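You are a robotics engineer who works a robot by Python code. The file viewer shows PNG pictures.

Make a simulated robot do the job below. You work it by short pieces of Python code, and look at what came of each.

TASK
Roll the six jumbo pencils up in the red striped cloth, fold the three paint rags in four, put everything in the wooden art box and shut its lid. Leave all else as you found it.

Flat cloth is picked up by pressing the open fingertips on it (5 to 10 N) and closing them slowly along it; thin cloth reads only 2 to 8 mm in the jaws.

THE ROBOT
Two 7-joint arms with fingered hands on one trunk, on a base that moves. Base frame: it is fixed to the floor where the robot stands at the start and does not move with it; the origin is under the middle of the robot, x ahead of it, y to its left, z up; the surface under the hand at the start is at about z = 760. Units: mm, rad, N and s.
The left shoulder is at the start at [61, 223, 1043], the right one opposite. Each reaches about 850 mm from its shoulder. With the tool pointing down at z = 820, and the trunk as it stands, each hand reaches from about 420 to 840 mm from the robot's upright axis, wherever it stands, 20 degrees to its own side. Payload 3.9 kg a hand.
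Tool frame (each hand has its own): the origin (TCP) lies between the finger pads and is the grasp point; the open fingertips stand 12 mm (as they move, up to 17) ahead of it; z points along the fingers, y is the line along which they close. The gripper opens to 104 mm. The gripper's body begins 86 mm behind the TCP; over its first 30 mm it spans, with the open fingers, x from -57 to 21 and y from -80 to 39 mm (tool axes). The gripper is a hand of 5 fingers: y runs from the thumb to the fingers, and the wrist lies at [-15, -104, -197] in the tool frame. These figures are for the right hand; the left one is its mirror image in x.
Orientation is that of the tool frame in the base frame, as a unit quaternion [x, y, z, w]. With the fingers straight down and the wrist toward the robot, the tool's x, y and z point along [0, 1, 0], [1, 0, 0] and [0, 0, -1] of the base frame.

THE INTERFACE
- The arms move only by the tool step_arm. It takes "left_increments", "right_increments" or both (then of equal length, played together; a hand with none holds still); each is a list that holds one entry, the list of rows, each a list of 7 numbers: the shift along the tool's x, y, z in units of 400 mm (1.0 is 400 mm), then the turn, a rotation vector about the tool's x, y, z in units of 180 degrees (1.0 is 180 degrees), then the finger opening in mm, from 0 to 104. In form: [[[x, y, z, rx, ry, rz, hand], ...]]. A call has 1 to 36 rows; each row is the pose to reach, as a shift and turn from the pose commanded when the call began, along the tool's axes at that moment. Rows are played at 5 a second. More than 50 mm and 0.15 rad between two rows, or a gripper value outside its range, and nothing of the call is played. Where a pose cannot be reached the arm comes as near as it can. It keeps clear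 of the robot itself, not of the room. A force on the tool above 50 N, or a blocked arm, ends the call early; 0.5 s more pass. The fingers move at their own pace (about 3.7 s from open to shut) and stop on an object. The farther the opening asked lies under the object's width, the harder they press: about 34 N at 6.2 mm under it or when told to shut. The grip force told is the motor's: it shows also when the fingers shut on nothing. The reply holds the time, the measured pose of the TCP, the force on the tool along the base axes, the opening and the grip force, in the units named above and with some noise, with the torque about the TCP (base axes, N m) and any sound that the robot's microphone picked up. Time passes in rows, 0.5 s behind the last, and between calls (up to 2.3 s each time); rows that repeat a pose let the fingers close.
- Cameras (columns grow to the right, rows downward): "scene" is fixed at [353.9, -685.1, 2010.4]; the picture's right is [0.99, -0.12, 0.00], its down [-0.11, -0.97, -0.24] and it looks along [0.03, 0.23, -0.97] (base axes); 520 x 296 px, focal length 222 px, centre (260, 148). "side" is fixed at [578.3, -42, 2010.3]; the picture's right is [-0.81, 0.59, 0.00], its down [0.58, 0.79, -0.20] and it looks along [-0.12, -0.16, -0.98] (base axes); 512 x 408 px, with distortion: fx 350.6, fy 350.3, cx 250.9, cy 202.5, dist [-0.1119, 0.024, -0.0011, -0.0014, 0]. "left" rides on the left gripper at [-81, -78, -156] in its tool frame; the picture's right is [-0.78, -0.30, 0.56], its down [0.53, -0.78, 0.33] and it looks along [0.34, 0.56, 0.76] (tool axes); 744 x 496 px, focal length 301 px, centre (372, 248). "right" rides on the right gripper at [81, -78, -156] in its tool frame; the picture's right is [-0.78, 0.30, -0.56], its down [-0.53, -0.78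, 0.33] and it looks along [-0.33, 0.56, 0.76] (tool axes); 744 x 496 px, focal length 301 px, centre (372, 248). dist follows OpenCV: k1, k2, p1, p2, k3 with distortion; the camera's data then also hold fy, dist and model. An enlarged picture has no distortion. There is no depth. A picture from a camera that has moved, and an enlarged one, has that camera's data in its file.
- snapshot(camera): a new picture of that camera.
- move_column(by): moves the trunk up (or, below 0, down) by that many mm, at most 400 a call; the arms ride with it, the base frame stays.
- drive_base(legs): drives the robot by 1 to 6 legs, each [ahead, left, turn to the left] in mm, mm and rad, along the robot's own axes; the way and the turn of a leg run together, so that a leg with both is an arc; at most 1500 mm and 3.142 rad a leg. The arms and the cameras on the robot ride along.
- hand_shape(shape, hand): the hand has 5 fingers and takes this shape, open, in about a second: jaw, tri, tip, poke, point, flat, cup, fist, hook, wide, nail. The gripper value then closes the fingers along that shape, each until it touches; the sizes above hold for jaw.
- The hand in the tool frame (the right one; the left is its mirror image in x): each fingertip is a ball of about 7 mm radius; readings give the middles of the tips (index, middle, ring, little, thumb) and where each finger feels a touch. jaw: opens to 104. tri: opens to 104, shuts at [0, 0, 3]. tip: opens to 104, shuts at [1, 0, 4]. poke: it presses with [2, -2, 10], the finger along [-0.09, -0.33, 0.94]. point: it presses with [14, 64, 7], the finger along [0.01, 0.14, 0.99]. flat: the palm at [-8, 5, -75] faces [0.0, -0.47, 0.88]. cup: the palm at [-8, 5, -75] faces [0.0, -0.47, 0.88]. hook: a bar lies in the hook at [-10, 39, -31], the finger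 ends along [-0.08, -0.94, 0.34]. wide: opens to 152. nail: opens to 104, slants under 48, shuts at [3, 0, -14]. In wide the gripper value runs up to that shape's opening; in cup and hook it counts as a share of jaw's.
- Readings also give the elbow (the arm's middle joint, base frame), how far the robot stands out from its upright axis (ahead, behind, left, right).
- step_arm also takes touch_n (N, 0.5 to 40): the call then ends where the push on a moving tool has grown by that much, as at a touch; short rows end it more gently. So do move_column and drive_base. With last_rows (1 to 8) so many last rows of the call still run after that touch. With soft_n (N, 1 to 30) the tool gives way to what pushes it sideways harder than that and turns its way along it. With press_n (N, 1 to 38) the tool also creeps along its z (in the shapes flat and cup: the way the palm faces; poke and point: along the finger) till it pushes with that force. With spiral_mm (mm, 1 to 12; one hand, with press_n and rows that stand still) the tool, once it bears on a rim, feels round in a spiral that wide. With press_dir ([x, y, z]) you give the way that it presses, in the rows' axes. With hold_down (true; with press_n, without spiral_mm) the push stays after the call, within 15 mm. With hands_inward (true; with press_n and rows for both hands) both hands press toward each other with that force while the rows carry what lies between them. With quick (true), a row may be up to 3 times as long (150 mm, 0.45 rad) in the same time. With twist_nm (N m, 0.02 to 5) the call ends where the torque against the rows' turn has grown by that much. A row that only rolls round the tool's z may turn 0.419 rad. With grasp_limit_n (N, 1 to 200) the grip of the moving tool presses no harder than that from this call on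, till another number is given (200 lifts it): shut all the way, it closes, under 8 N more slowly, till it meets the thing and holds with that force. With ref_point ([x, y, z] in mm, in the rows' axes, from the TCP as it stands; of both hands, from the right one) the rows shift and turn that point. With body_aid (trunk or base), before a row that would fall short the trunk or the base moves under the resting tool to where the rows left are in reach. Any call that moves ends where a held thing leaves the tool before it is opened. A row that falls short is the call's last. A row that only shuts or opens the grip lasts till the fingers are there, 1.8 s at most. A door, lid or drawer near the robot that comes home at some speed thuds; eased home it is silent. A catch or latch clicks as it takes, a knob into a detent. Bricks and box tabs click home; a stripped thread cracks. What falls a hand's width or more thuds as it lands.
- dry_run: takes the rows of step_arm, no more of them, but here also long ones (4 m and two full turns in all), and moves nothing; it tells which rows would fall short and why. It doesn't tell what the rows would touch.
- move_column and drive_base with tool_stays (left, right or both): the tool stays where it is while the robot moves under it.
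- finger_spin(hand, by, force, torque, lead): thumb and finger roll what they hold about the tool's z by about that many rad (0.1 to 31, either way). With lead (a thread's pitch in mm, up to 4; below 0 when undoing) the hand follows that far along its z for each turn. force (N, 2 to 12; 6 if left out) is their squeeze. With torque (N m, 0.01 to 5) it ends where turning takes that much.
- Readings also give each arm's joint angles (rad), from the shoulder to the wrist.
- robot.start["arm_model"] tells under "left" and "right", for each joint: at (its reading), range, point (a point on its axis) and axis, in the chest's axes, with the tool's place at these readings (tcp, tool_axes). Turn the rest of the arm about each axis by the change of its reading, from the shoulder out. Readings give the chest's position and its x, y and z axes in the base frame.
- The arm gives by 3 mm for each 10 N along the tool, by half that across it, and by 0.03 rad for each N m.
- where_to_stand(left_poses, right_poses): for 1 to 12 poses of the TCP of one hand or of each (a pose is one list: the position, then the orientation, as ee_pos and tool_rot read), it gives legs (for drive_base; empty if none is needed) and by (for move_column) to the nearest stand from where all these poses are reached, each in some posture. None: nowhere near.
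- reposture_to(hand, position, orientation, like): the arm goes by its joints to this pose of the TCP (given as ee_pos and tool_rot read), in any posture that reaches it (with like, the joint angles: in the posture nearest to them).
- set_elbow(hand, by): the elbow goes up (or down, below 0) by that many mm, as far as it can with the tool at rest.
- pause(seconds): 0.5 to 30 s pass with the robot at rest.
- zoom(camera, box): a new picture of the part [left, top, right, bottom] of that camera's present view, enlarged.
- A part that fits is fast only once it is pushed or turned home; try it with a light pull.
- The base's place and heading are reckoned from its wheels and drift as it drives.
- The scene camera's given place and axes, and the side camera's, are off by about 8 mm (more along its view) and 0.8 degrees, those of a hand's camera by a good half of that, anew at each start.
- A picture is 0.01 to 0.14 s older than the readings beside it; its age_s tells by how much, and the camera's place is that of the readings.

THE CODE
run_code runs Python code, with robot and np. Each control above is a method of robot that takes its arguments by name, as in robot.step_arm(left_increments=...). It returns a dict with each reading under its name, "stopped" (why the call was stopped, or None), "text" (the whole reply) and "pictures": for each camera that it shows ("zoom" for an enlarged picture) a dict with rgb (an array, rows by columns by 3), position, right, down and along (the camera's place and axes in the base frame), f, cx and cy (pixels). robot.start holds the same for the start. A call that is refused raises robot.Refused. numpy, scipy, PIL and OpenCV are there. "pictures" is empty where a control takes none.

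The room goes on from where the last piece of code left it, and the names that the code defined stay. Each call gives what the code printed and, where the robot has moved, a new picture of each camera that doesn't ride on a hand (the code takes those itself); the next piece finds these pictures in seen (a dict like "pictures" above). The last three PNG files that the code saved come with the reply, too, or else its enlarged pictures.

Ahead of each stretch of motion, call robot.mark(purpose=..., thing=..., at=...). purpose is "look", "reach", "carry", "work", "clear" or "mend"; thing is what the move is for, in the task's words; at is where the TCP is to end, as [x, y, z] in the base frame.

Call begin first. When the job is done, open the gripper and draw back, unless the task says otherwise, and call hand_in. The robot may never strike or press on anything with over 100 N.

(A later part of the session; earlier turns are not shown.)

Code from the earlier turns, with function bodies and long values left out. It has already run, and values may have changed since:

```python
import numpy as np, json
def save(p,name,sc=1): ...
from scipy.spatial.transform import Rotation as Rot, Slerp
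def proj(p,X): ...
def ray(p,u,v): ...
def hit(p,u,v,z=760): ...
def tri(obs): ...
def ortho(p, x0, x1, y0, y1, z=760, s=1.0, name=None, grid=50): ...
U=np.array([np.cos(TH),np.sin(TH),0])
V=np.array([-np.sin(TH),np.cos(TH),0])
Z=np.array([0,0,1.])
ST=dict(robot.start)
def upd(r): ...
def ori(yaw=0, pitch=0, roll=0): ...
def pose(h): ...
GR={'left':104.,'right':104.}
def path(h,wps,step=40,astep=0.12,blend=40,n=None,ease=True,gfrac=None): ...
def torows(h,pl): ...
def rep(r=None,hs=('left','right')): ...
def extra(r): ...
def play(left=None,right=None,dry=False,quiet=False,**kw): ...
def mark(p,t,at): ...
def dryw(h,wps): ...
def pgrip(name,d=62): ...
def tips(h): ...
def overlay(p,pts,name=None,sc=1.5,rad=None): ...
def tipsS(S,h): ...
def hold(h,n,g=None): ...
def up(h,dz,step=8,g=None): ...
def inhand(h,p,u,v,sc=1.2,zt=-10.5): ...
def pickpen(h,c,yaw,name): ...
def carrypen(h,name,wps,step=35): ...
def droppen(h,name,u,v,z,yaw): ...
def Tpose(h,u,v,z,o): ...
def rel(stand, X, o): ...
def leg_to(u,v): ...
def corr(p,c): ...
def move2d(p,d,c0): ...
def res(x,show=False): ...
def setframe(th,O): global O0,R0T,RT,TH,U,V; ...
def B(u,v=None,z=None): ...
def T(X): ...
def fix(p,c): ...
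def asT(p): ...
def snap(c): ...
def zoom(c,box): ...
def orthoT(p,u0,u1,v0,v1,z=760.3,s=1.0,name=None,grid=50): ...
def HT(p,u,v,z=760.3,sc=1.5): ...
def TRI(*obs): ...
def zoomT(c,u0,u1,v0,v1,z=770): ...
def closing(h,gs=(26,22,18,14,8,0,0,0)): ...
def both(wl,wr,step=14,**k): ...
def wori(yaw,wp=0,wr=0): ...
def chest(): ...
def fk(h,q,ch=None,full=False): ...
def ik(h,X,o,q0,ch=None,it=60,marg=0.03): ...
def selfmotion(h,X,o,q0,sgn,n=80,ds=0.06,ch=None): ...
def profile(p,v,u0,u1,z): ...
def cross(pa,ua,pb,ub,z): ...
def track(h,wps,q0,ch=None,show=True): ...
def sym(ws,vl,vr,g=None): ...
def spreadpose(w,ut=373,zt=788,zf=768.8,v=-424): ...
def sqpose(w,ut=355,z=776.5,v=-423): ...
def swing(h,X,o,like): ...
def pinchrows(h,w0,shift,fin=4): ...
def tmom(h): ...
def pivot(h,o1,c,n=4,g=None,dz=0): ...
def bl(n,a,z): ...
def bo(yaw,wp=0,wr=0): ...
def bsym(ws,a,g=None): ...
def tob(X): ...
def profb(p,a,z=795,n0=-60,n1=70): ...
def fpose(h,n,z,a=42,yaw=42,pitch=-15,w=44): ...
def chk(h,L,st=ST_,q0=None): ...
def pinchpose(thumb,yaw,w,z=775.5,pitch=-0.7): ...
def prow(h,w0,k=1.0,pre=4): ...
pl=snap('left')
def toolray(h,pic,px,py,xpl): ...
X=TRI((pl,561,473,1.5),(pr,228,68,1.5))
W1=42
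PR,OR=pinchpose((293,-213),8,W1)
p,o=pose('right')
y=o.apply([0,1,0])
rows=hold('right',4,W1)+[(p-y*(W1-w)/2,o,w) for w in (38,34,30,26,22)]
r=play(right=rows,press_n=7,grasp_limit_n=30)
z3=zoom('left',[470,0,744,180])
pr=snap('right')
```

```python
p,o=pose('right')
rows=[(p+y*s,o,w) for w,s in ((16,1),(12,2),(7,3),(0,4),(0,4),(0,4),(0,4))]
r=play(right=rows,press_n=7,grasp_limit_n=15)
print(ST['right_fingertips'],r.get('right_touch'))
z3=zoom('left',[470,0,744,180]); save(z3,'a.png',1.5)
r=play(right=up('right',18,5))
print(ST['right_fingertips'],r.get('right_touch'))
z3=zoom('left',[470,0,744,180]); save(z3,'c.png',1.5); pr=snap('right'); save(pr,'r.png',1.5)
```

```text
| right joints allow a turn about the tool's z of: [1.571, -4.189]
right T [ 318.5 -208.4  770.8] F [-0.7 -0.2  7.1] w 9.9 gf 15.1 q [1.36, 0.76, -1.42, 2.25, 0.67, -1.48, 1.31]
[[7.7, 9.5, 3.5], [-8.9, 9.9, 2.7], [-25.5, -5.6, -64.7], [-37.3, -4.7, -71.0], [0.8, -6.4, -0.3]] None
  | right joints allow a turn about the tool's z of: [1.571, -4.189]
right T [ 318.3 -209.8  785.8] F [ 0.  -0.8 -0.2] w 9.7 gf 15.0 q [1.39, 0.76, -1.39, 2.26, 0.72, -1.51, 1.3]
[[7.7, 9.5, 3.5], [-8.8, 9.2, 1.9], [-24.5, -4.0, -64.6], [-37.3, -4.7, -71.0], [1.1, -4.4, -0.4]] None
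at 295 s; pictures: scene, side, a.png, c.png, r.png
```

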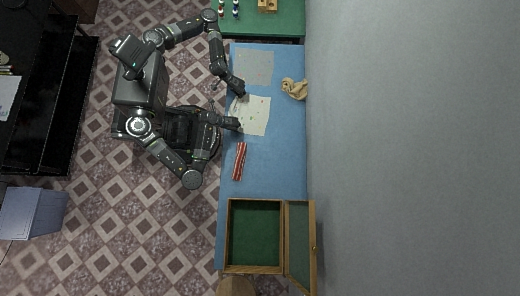

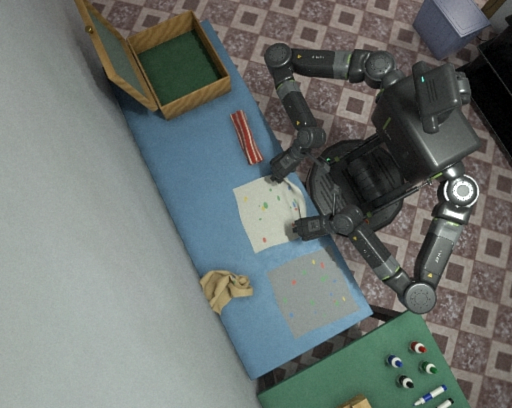

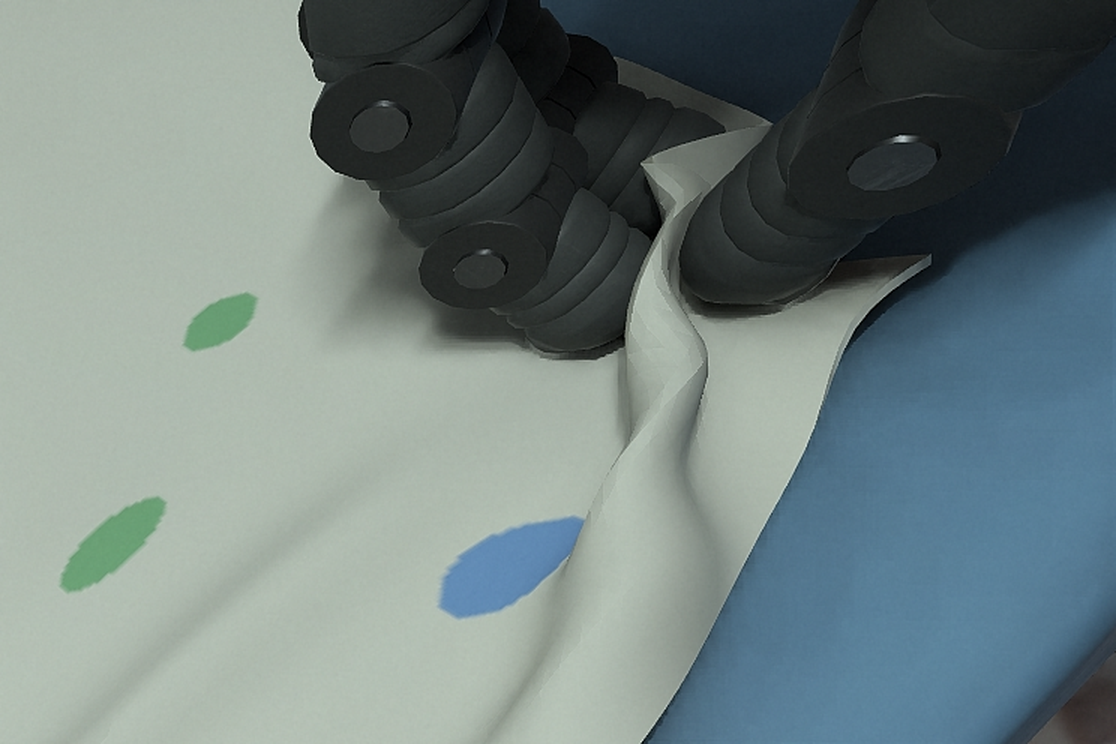

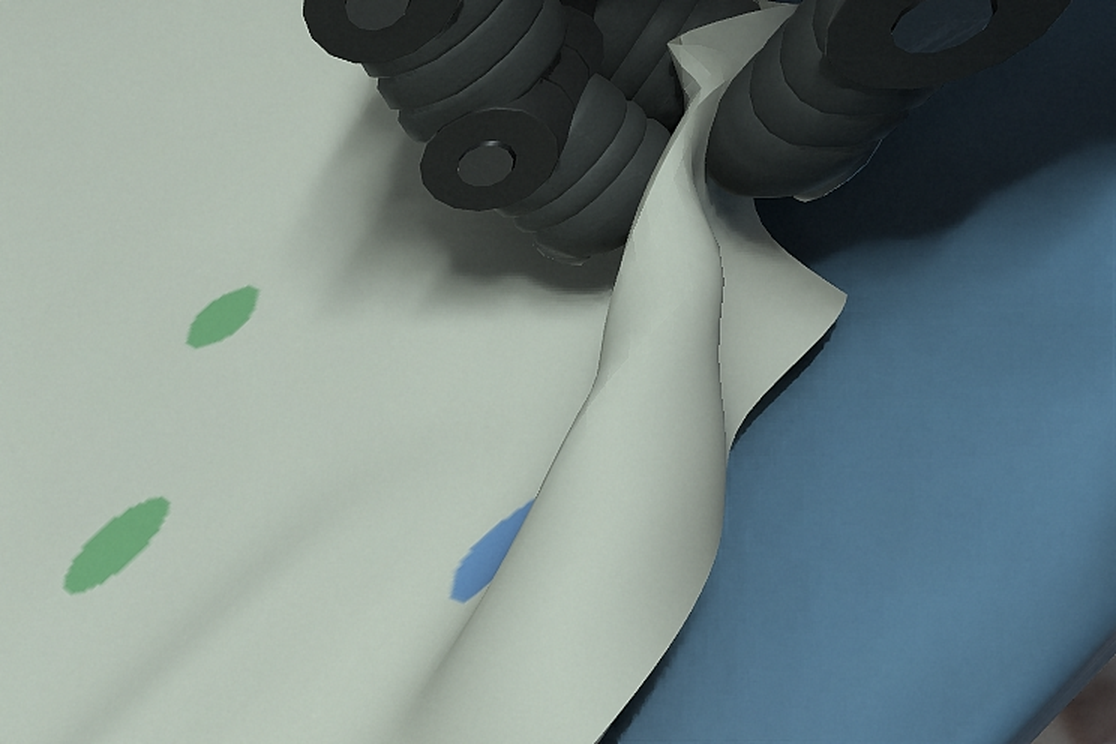

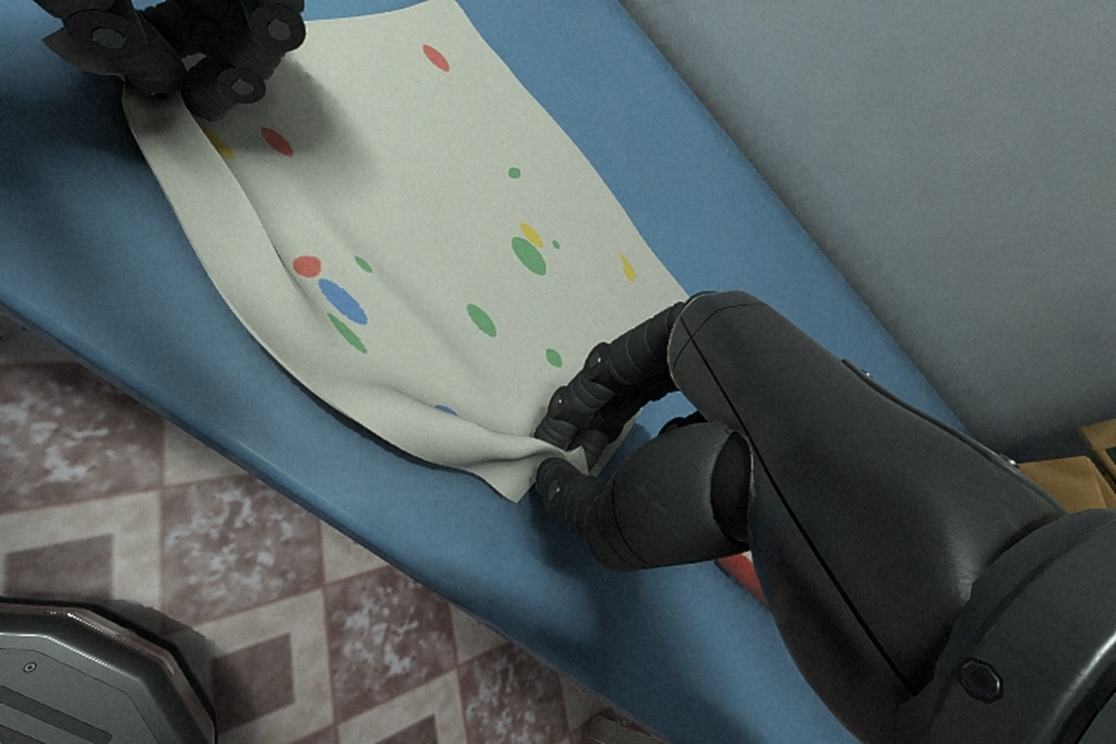

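```python
pl=snap('left')
orthoT(pl,240,560,-290,30,s=2.5,name='a.png'); orthoT(pr,240,560,-290,30,s=2.5,name='b.png'); save(pl,'l.png',1.5)
rep()
```

```text
left T [338.4 -13.9 784.3] F [0.3 0.1 0.1] w 7.1 gf 30.0 q [1.46, 0.75, -1.45, 2.17, 0.79, -1.31, 1.09]
right T [ 318.3 -209.8  785.8] F [ 0.  -0.8 -0.2] w 9.7 gf 15.0 q [1.39, 0.76, -1.39, 2.26, 0.72, -1.51, 1.3]
at 298 s; pictures: a.png, b.png, l.png
```

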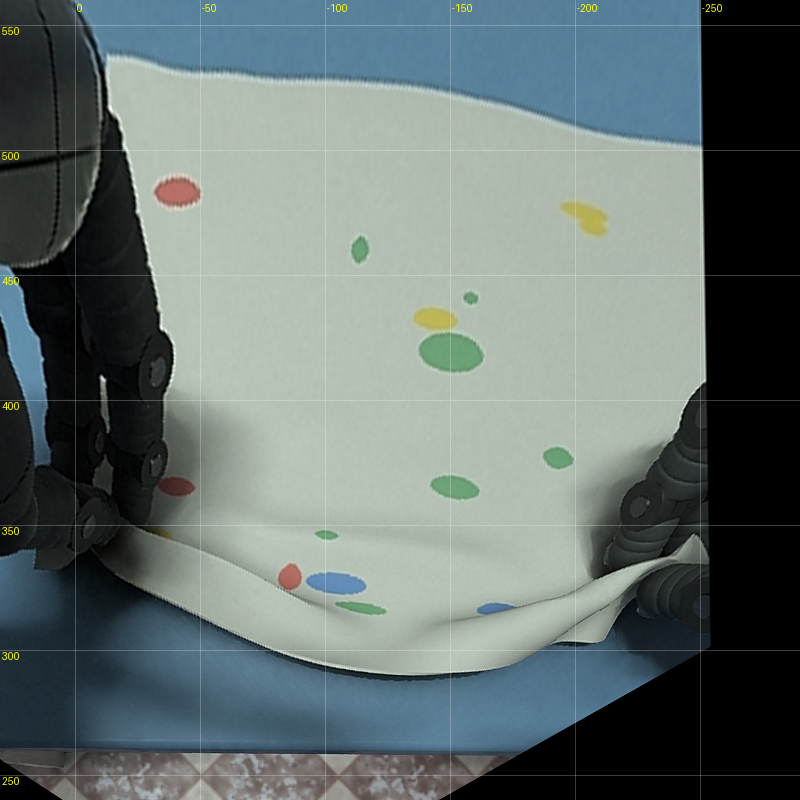

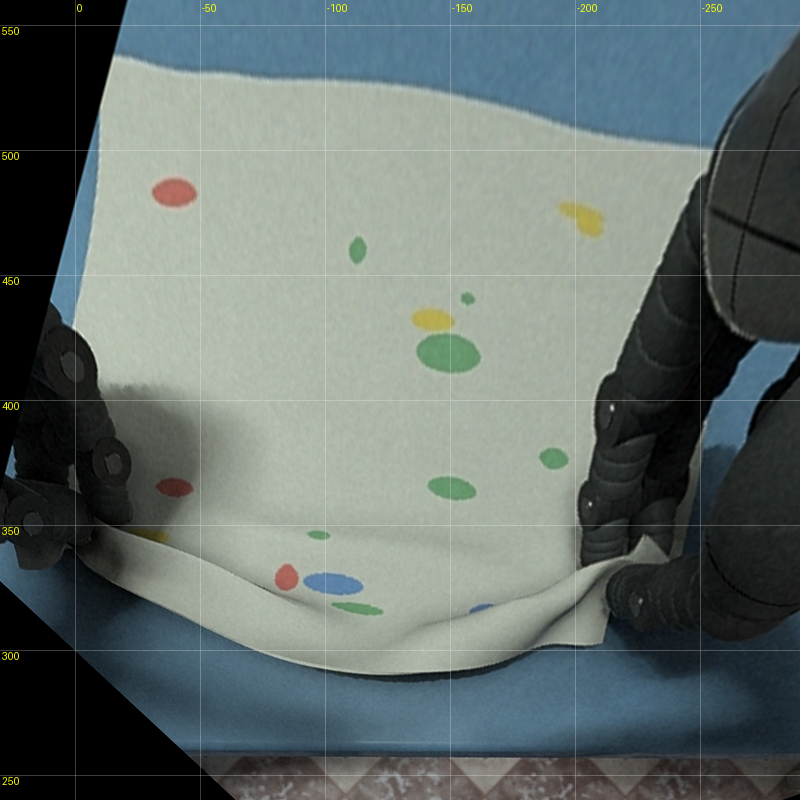

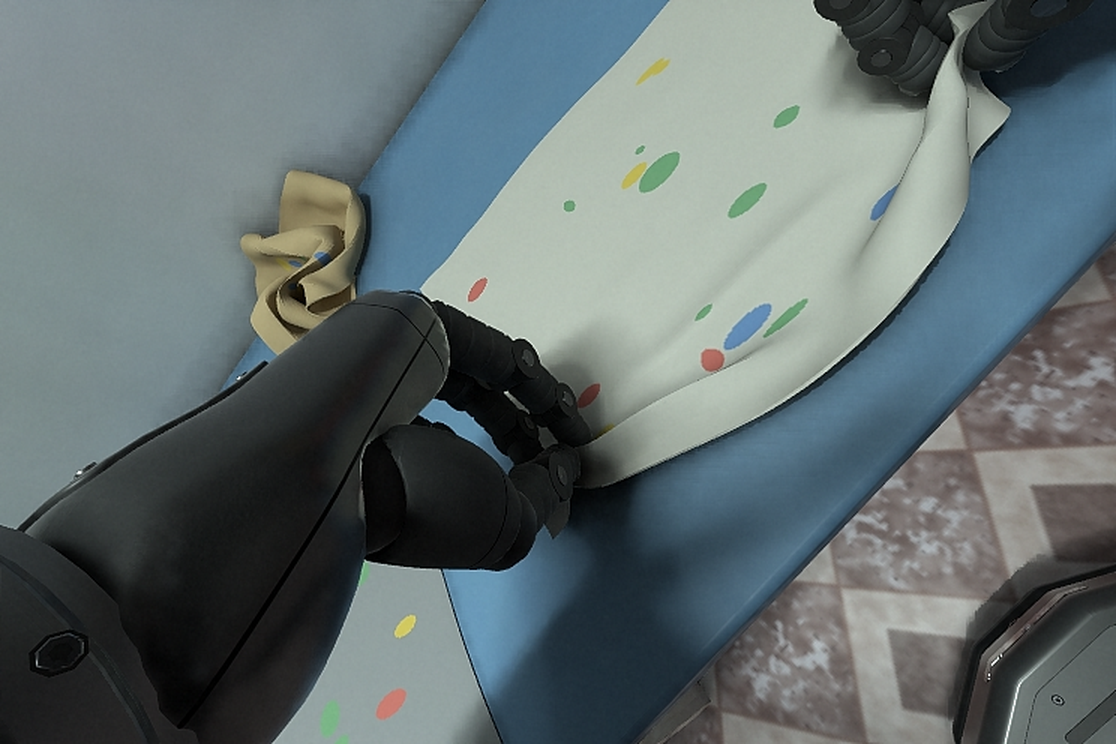

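```python
def arc(h,tgt,o1,apex,n=18,g=0):
    p,o=pose(h); sl=Slerp([0,1],Rot.concatenate([o,o1])); out=[]
    for k in range(1,n+1):
        t=k/n; t=0.5*t+0.5*(0.5-0.5*np.cos(np.pi*t)); a=np.pi*t; s=0.35*t+0.65*(1-np.cos(a))/2
        X=p+(tgt-p)*s; X[2]+= (apex-(p[2]+tgt[2])/2)*np.sin(a); out.append((X,sl(s),g))
    return out
TL=B(486,-37,789); TR=B(443,-229,789)
mark('work','cream paint rag',TR)
d=dict(left=arc('left',TL,wori(-25,-22),842),right=arc('right',TR,wori(4,-22),831))
r=play(**d,dry=True)
if 'every row' in r['text']:
    r=play(**d)
    pl=snap('left'); pr=snap('right'); save(pl,'l.png',1.5); save(pr,'r.png',1.5)
    z2=zoomT('side',300,600,-300,50); save(z2,'b.png',1.5)
```

```text
DRY every row is in reach
left fingertips at the last pose, as now bent (base frame): [[478.0, -119.0, 784.0], [486.0, -99.0, 785.0], [510.0, -84.0, 848.0], [517.0, -74.0, 851.0], [477.0, -107.0, 791.0]]
right fingertips at the last pose, as now bent (base frame): [[414.0, -281.0, 783.0], [413.0, -298.0, 784.0], [424.0, -316.0, 850.0], [425.0, -329.0, 856.0], [402.0, -287.0, 791.0]]
  | left joints allow a turn about the tool's z of: [0.873, -1.571] / right joints allow a turn about the tool's z of: [1.745, -1.745]
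left T [485.8 -36.8 788.9] F [ 1.1 -0.2 -0.2] w 7.1 gf 30.0 q [1.56, 0.35, -1.34, 1.14, 1.37, -1.31, 0.38]
right T [ 443.4 -228.4  788.9] F [-1.  -0.4 -0.5] w 9.4 gf 15.3 q [1.51, 0.53, -1.3, 1.46, 1.17, -1.5, 0.82]
at 302 s; pictures: scene, side, l.png, r.png, b.png
```

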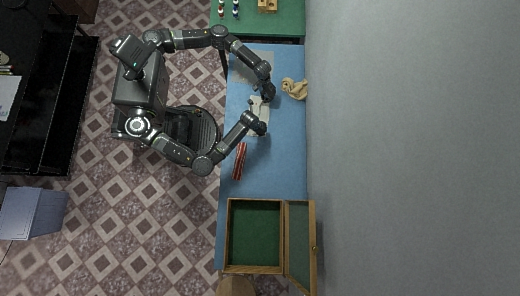

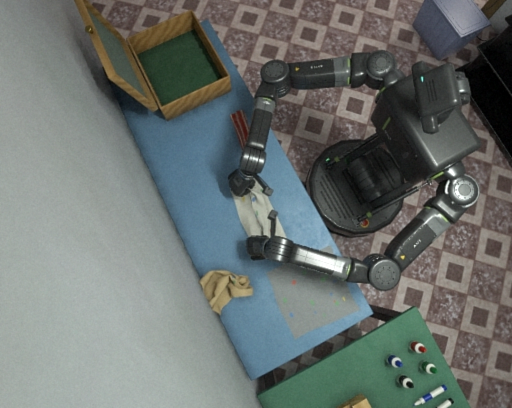

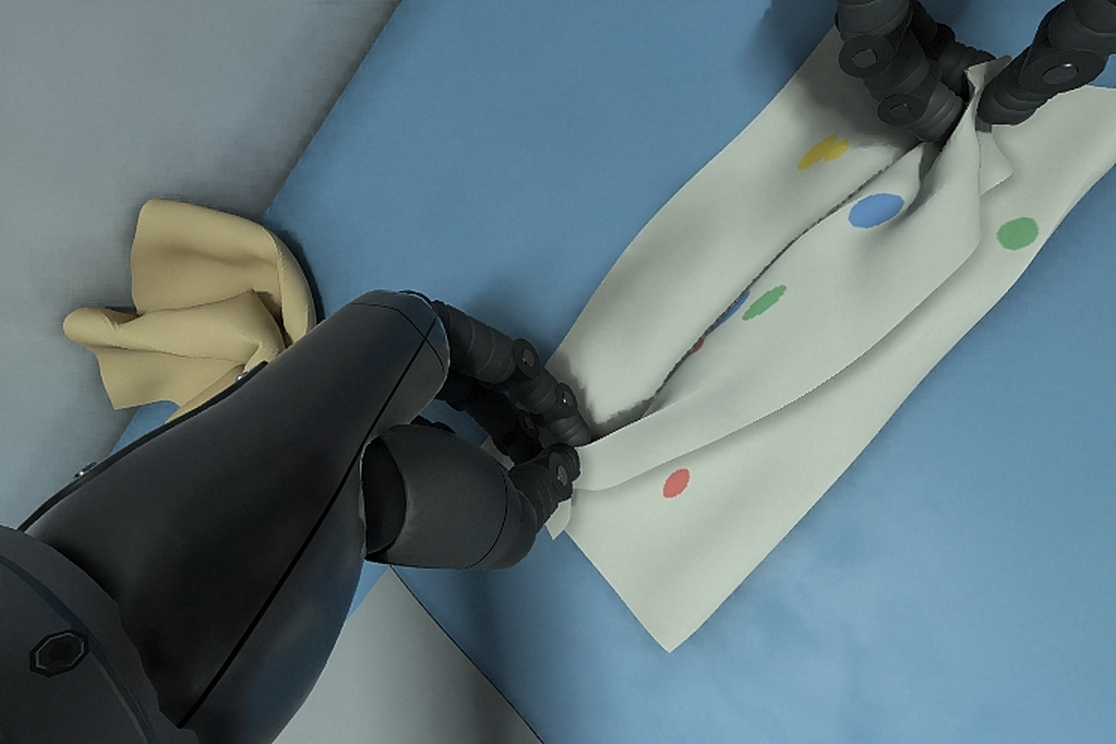

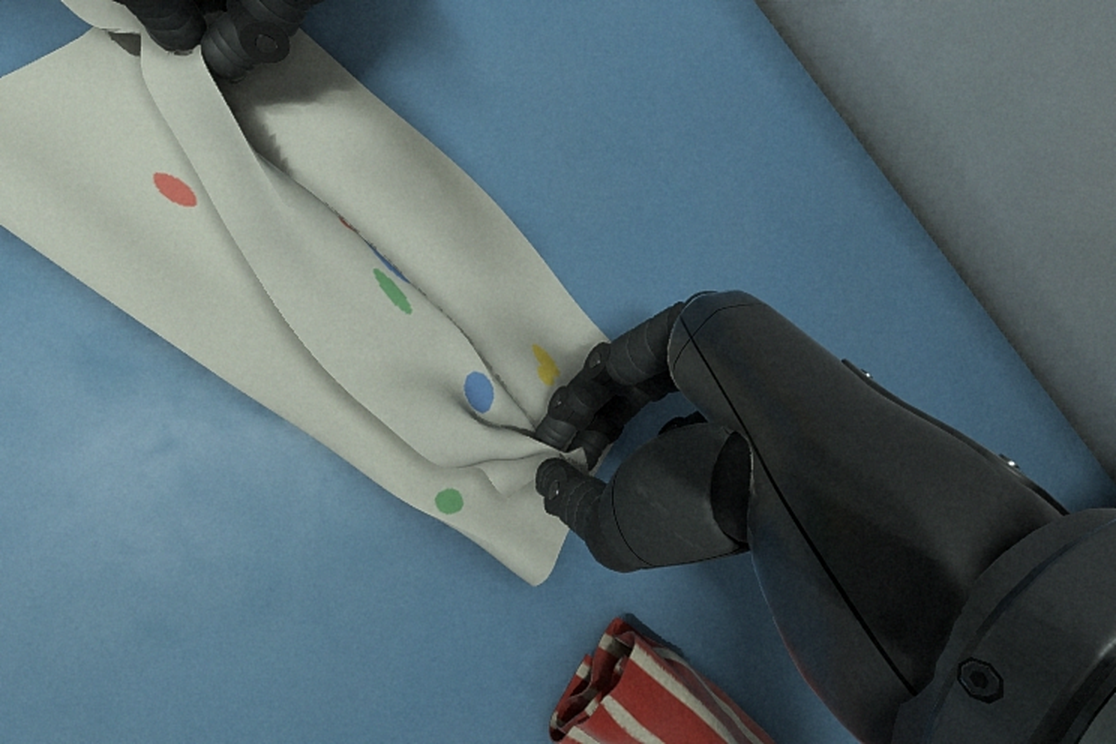

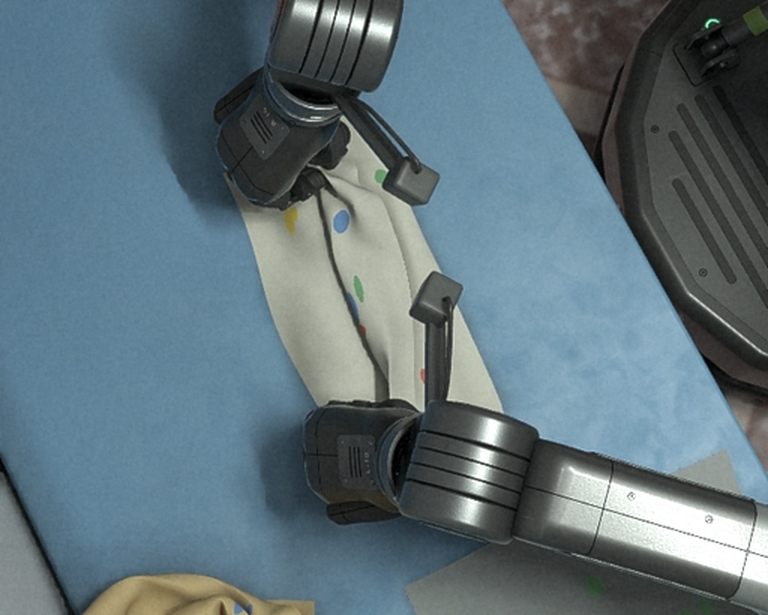

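```python
def rel_rows(h,ws,fw,dz):
    p,o=pose(h); y=o.apply([0,1,0]); y[2]=0; y/=np.linalg.norm(y)
    return [(p+y*f+Z*z,o,w) for w,f,z in zip(ws,fw,dz)]
ws=[14,20,26,32,38,42,42]; fw=[2,6,11,17,23,28,30]; dz=[0,0,1,2,3,4,4]
mark('clear','cream paint rag',pose('right')[0]+U*30)
r=play(left=rel_rows('left',ws,fw,dz),right=rel_rows('right',ws,fw,dz))
pl=snap('left'); pr=snap('right'); save(pl,'l.png',1.5); save(pr,'r.png',1.5)
z2=zoomT('side',300,600,-300,50); save(z2,'b.png',1.5)
```

```text
| left joints allow a turn about the tool's z of: [0.698, -1.222] / right joints allow a turn about the tool's z of: [1.571, -1.396]
left T [513.2 -49.8 792.9] F [1.2 0.  0. ] w 39.9 gf 0.0 q [1.59, 0.24, -1.32, 0.93, 1.38, -1.31, 0.28]
right T [ 473.7 -226.   793.5] F [-0.7 -0.2 -0.7] w 41.2 gf 0.0 q [1.54, 0.46, -1.29, 1.3, 1.18, -1.48, 0.73]
at 305 s; pictures: scene, side, l.png, r.png, b.png
```

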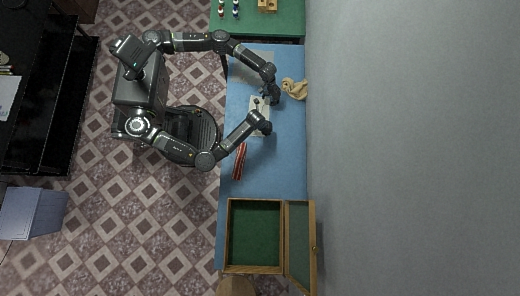

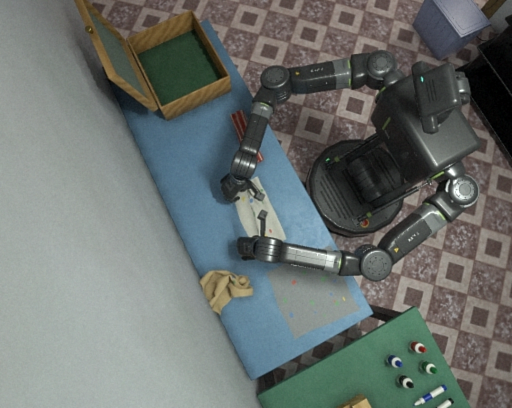

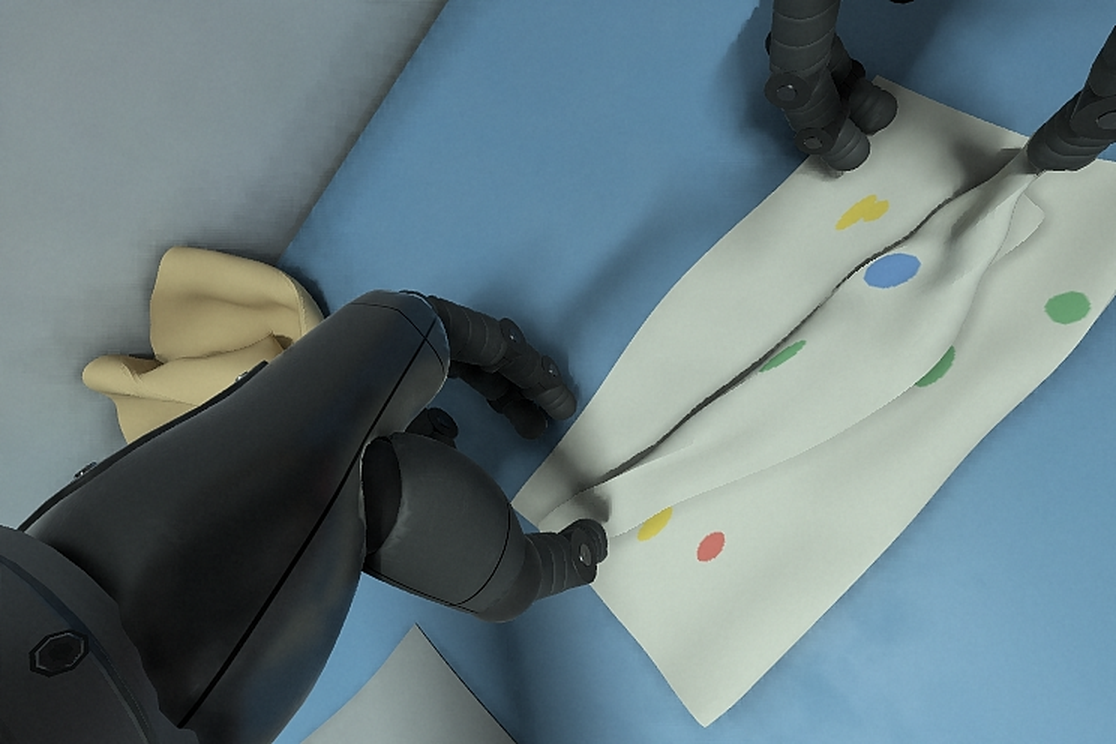

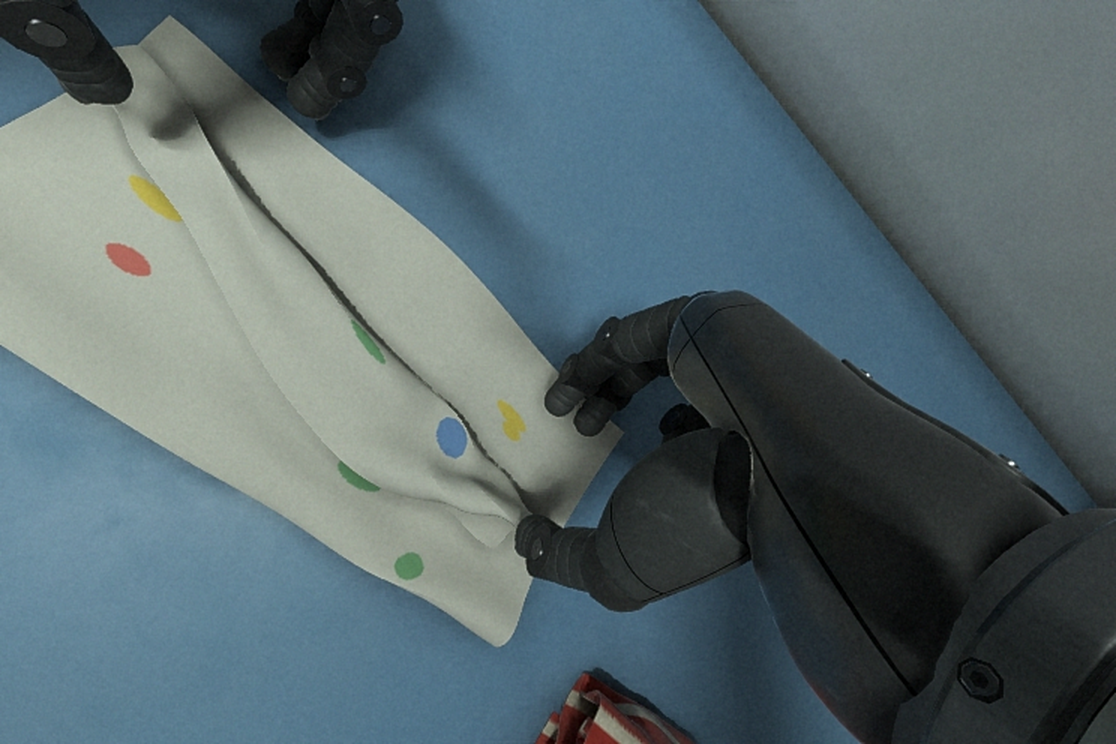

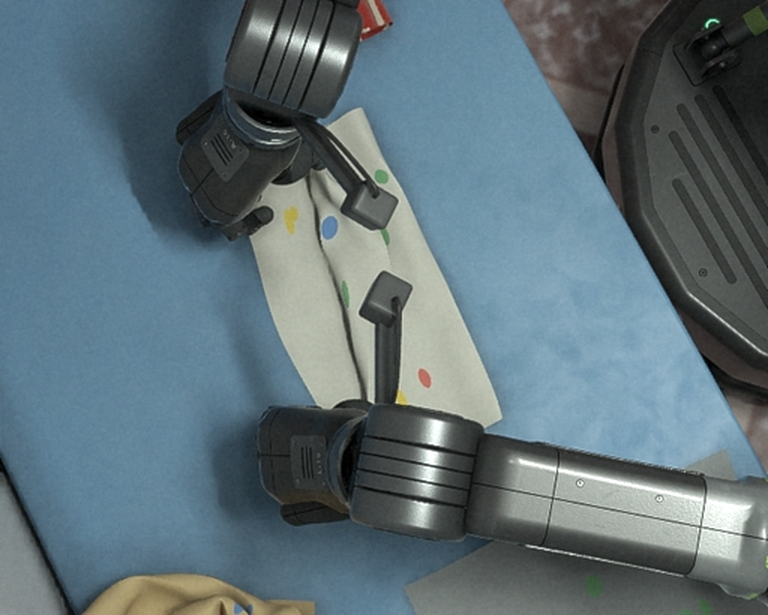

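```python
print('blue',TRI((pl,892,270,1.5),(pr,451,437,1.5)))
print('corner R',TRI((pl,1045,213,1.5),(pr,492,546,1.5)))
print('green on top layer',TRI((pl,1067,307,1.5),(pr,409,566,1.5)))
print('red on top',TRI((pl,711,546,1.5),(pr,128,259,1.5)))
print('yellow bottom',TRI((pl,862,211,1.5),(pr,511,420,1.5)))
print('hem edge at yellow',TRI((pl,663,510,1.5),(pr,180,216,1.5)))
print('hem edge at green',TRI((pl,951,347,1.5),(pr,380,489,1.5)),TRI((pl,914,387,1.5),(pr,340,460,1.5)))
print('green on hem',TRI((pl,805,342,1.5),(pr,383,363,1.5)))
print('FL',TRI((pl,511,501,1.5),(pr,171,15,1.5)),'FR',TRI((pl,876,76,1.5),(pr,623,434,1.5)))
orthoT(pl,350,560,-290,30,z=767,s=3.2,name='a.png'); orthoT(pr,350,560,-290,30,z=767,s=3.2,name='b.png')
print([T(t).round(1) for t in tips('left')[[0,1,4]]],[T(t).round(1) for t in tips('right')[[0,1,4]]])
z3=zoom('left',[580,60,744,200]); save(z3,'c.png',1.5)
```

```text
blue (array([ 458.4, -186.1,  774.2]), [0.29929161011913846, 0.29929161011904587])
corner R (array([ 430.2, -228.1,  772.8]), [0.3133724997086377, 0.31337249970853076])
green on top layer (array([ 407.4, -202.7,  771.5]), [0.1548122176433234, 0.15481221764324354])
red on top (array([448.2, -59.1, 762.7]), [0.21515589493604215, 0.2151558949360857])
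yellow bottom (array([ 479.7, -206.4,  764.3]), [0.4556058560003536, 0.4556058560003578])
hem edge at yellow (array([471.2, -56.6, 753.4]), [0.28027647263507366, 0.2802764726351359])
hem edge at green (array([ 424.9, -176.6,  761.4]), [0.15988553196372524, 0.15988553196383978]) (array([ 426.5, -156.7,  761.6]), [0.32322718181188353, 0.3232271818120372])
green on hem (array([ 467.5, -146.9,  773.6]), [0.18353141178896074, 0.183531411788964])
FL (array([527.1, -16.8, 765.7]), [0.5533251672901236, 0.5533251672901885]) FR (array([ 508.2, -262.5,  759.8]), [0.7052292060131313, 0.7052292060130795])
[array([531.6, -70.7, 780.7]), array([539.1, -53.5, 777.9]), array([488.7, -38.6, 799.5])] [array([ 496.2, -215.5,  779.9]), array([ 498.2, -232.7,  778.6]), array([ 445.7, -228.3,  801.7])]
at 305 s; pictures: a.png, b.png, c.png
```

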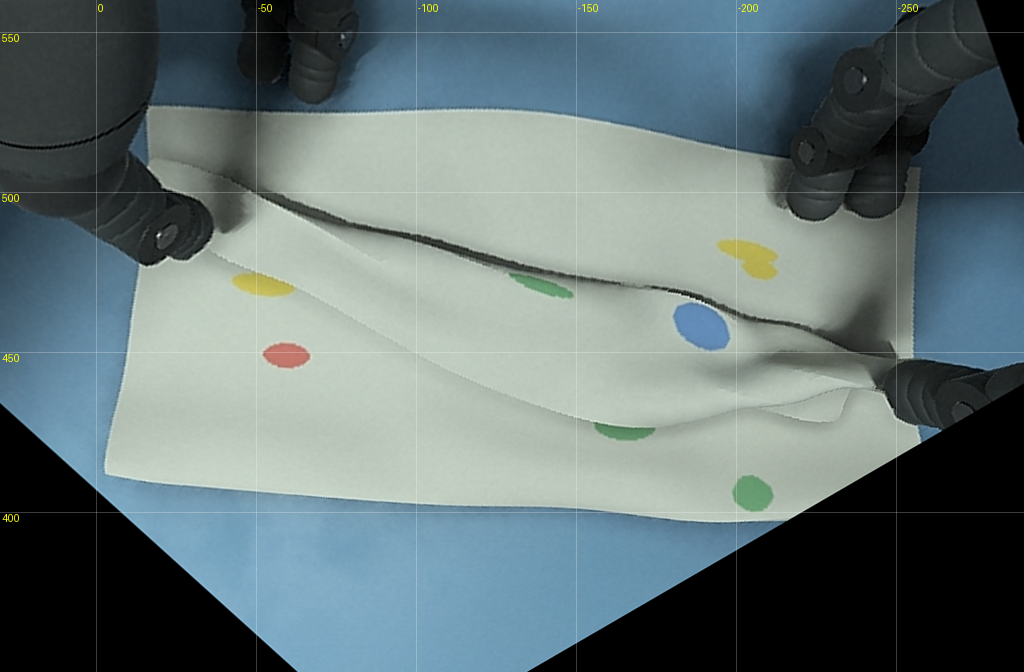

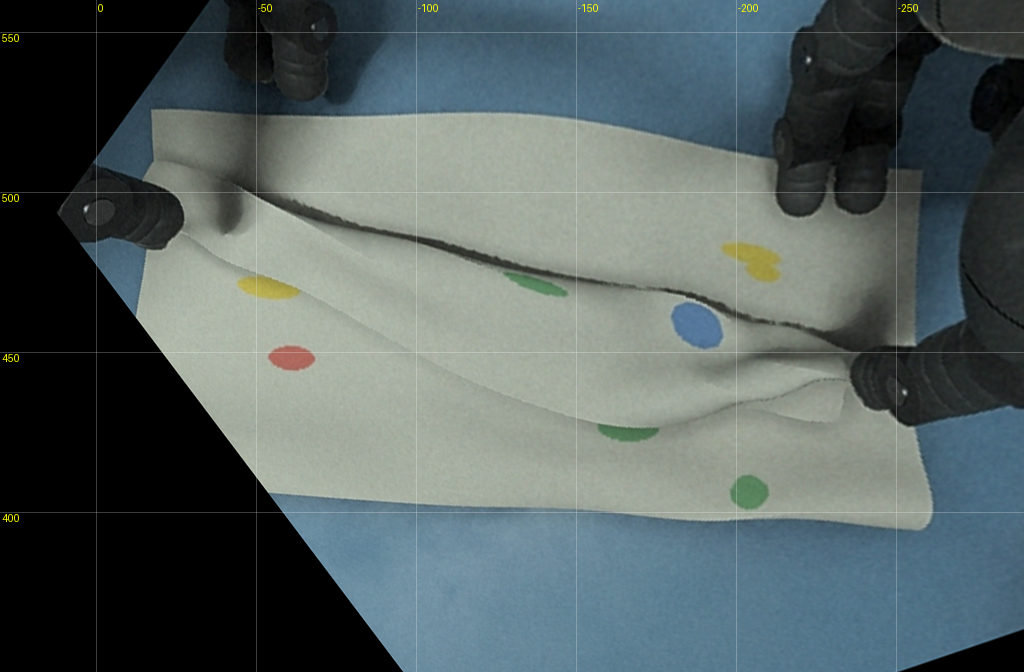

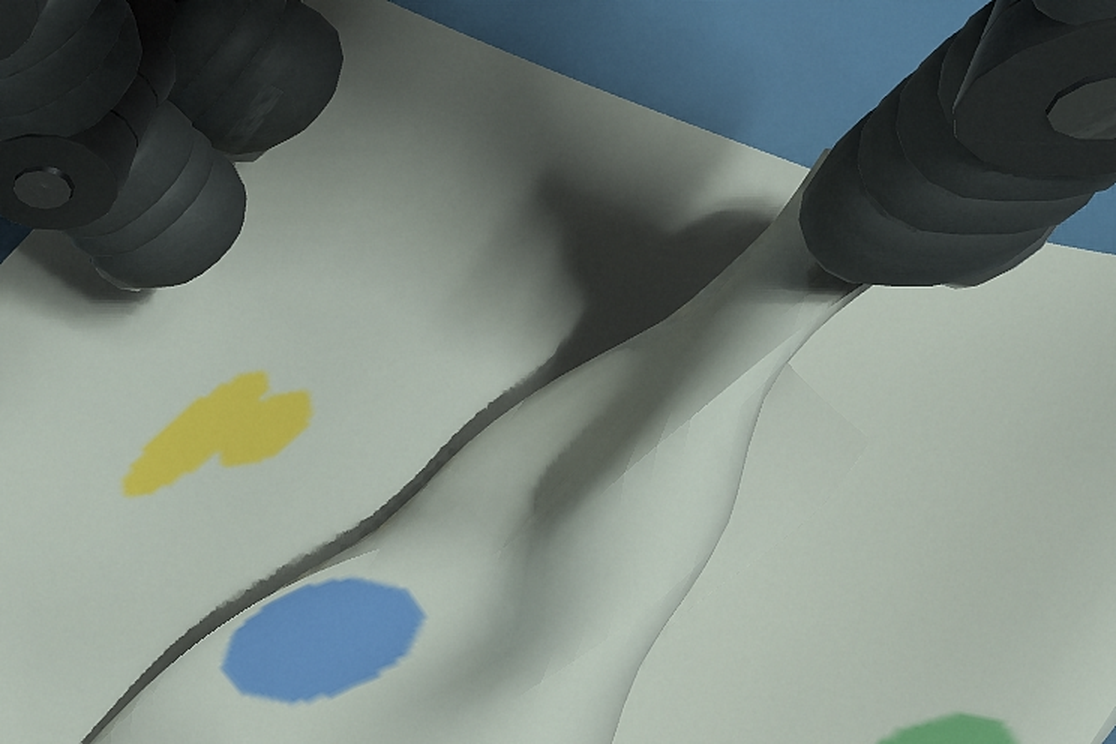

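```python
def thumbpose(th,zb,yaw,pitch,w):
    o=ori(yaw,pitch); c=o.apply([0,-(w/2+11),2.7]); X=B(th[0],th[1],zb+9.6)-c; return X,o
A0,oA=thumbpose((424,-183),778,0,8,60); A1,_=thumbpose((433,-184),765.3,0,8,60); A2,_=thumbpose((505,-194),765.3,0,8,60); A3,_=thumbpose((525,-197),785,0,8,60)
mark('mend','cream paint rag',A3)
pL,oL=pose('left')
wl=[(pL+Z*30+V*30-U*20,None,50),(B(420,40,860),wori(-45),60)]
wr=[(A0+Z*10,oA,58),(A0,oA,60)]
d=both(wl,wr,step=16,astep=0.07,blend=15)
r=play(**d,dry=True)
if 'every row' in r['text']:
    r=play(**d,quiet=True)
    rows=path('right',[(A1,oA,60),(A2,oA,60),(A3,oA,60)],step=7,blend=3)
    r=play(right=rows)
    pl=snap('left'); pr=snap('right'); save(pl,'l.png',1.5); save(pr,'r.png',1.5)
    orthoT(pl,350,580,-290,30,z=765,s=3.2,name='a.png')
```

```text
DRY every row is in reach
left fingertips at the last pose, as now bent (base frame): [[431.0, -47.0, 856.0], [446.0, -36.0, 856.0], [438.0, 2.0, 915.0], [446.0, 9.0, 922.0], [405.0, 4.0, 857.0]]
right fingertips at the last pose, as now bent (base frame): [[462.0, -241.0, 796.0], [460.0, -259.0, 796.0], [415.0, -269.0, 849.0], [411.0, -279.0, 856.0], [405.0, -242.0, 789.0]]
  | right joints allow a turn about the tool's z of: [1.396, -1.571]
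right T [ 565.1 -196.5  802.9] F [ 0.5 -0.7  0.3] w 58.8 gf 0.0 q [1.53, 0.41, -1.39, 1.35, 0.69, -1.16, 1.04]
at 312 s; pictures: scene, side, l.png, r.png, a.png
```

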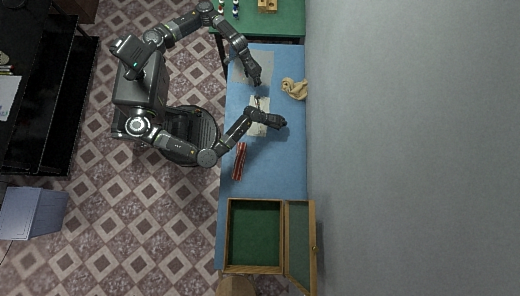

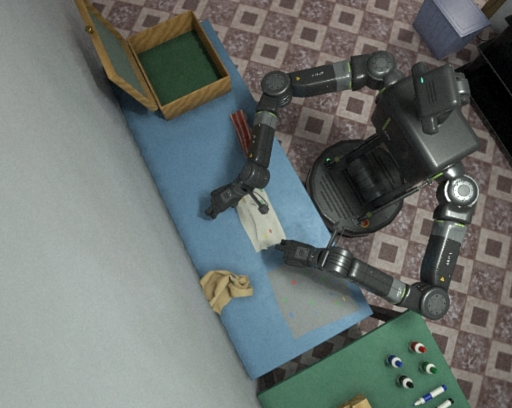

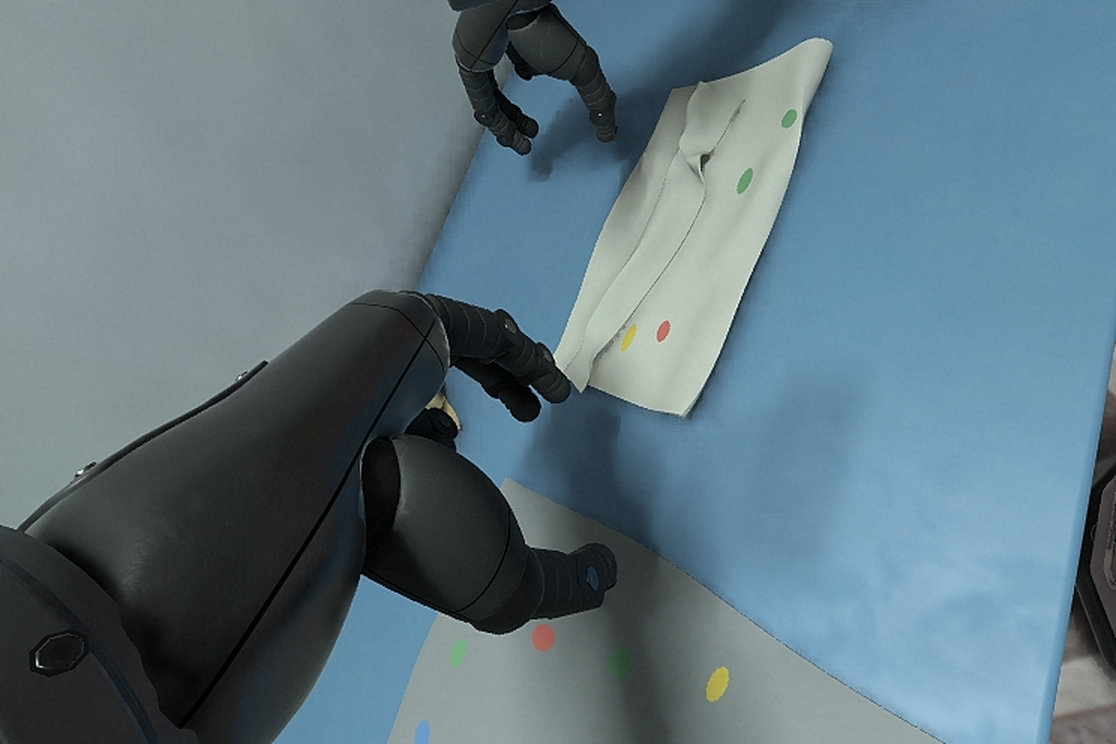

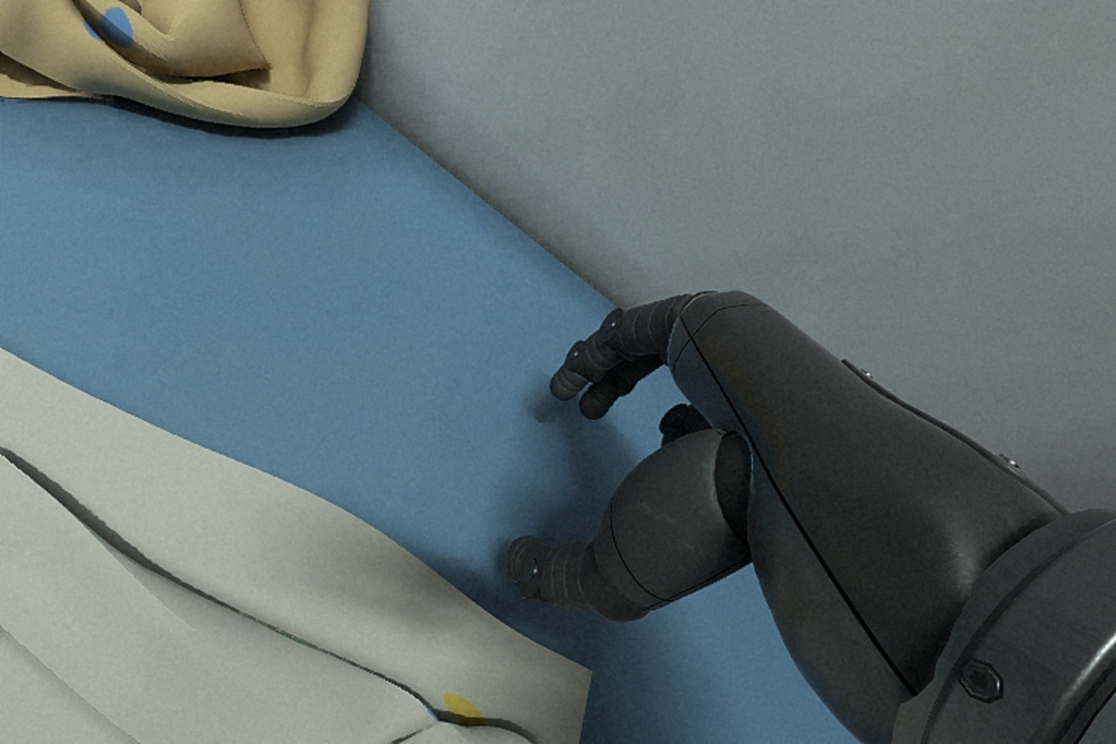

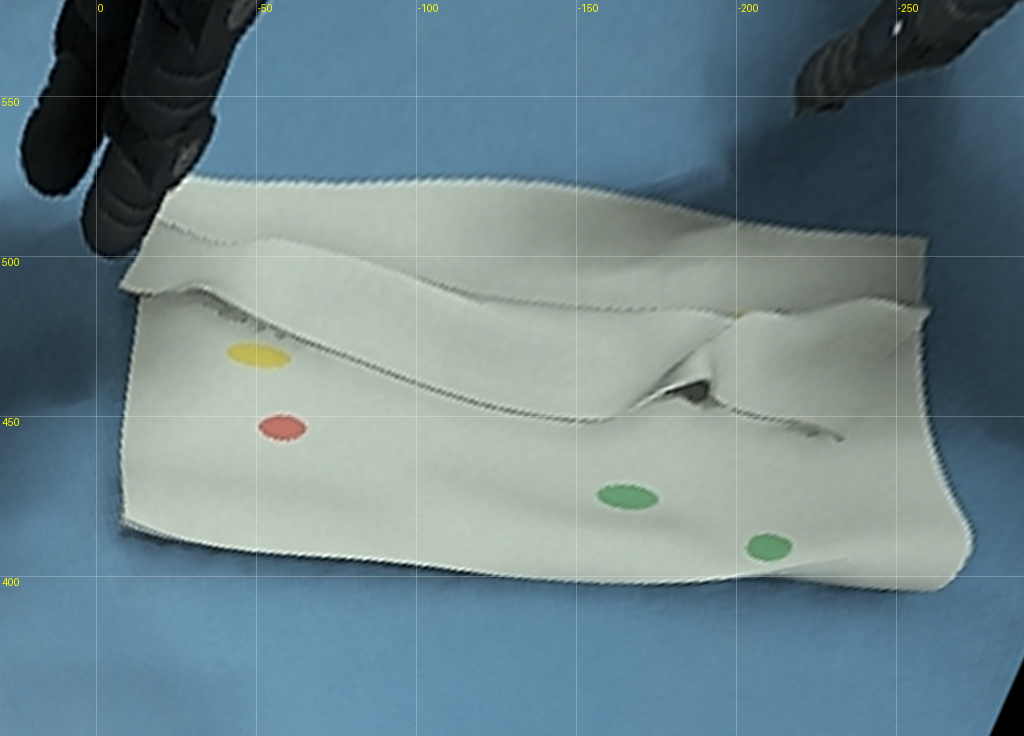

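```python
z1=zoom('left',[350,150,500,290]); save(z1,'a.png',1.5)
z2=zoom('left',[400,10,570,150]); save(z2,'b.png',1.5)
z3=zoomT('side',400,560,-280,20); save(z3,'c.png',1.5)
```

```text
at 312 s; pictures: a.png, b.png, c.png
```

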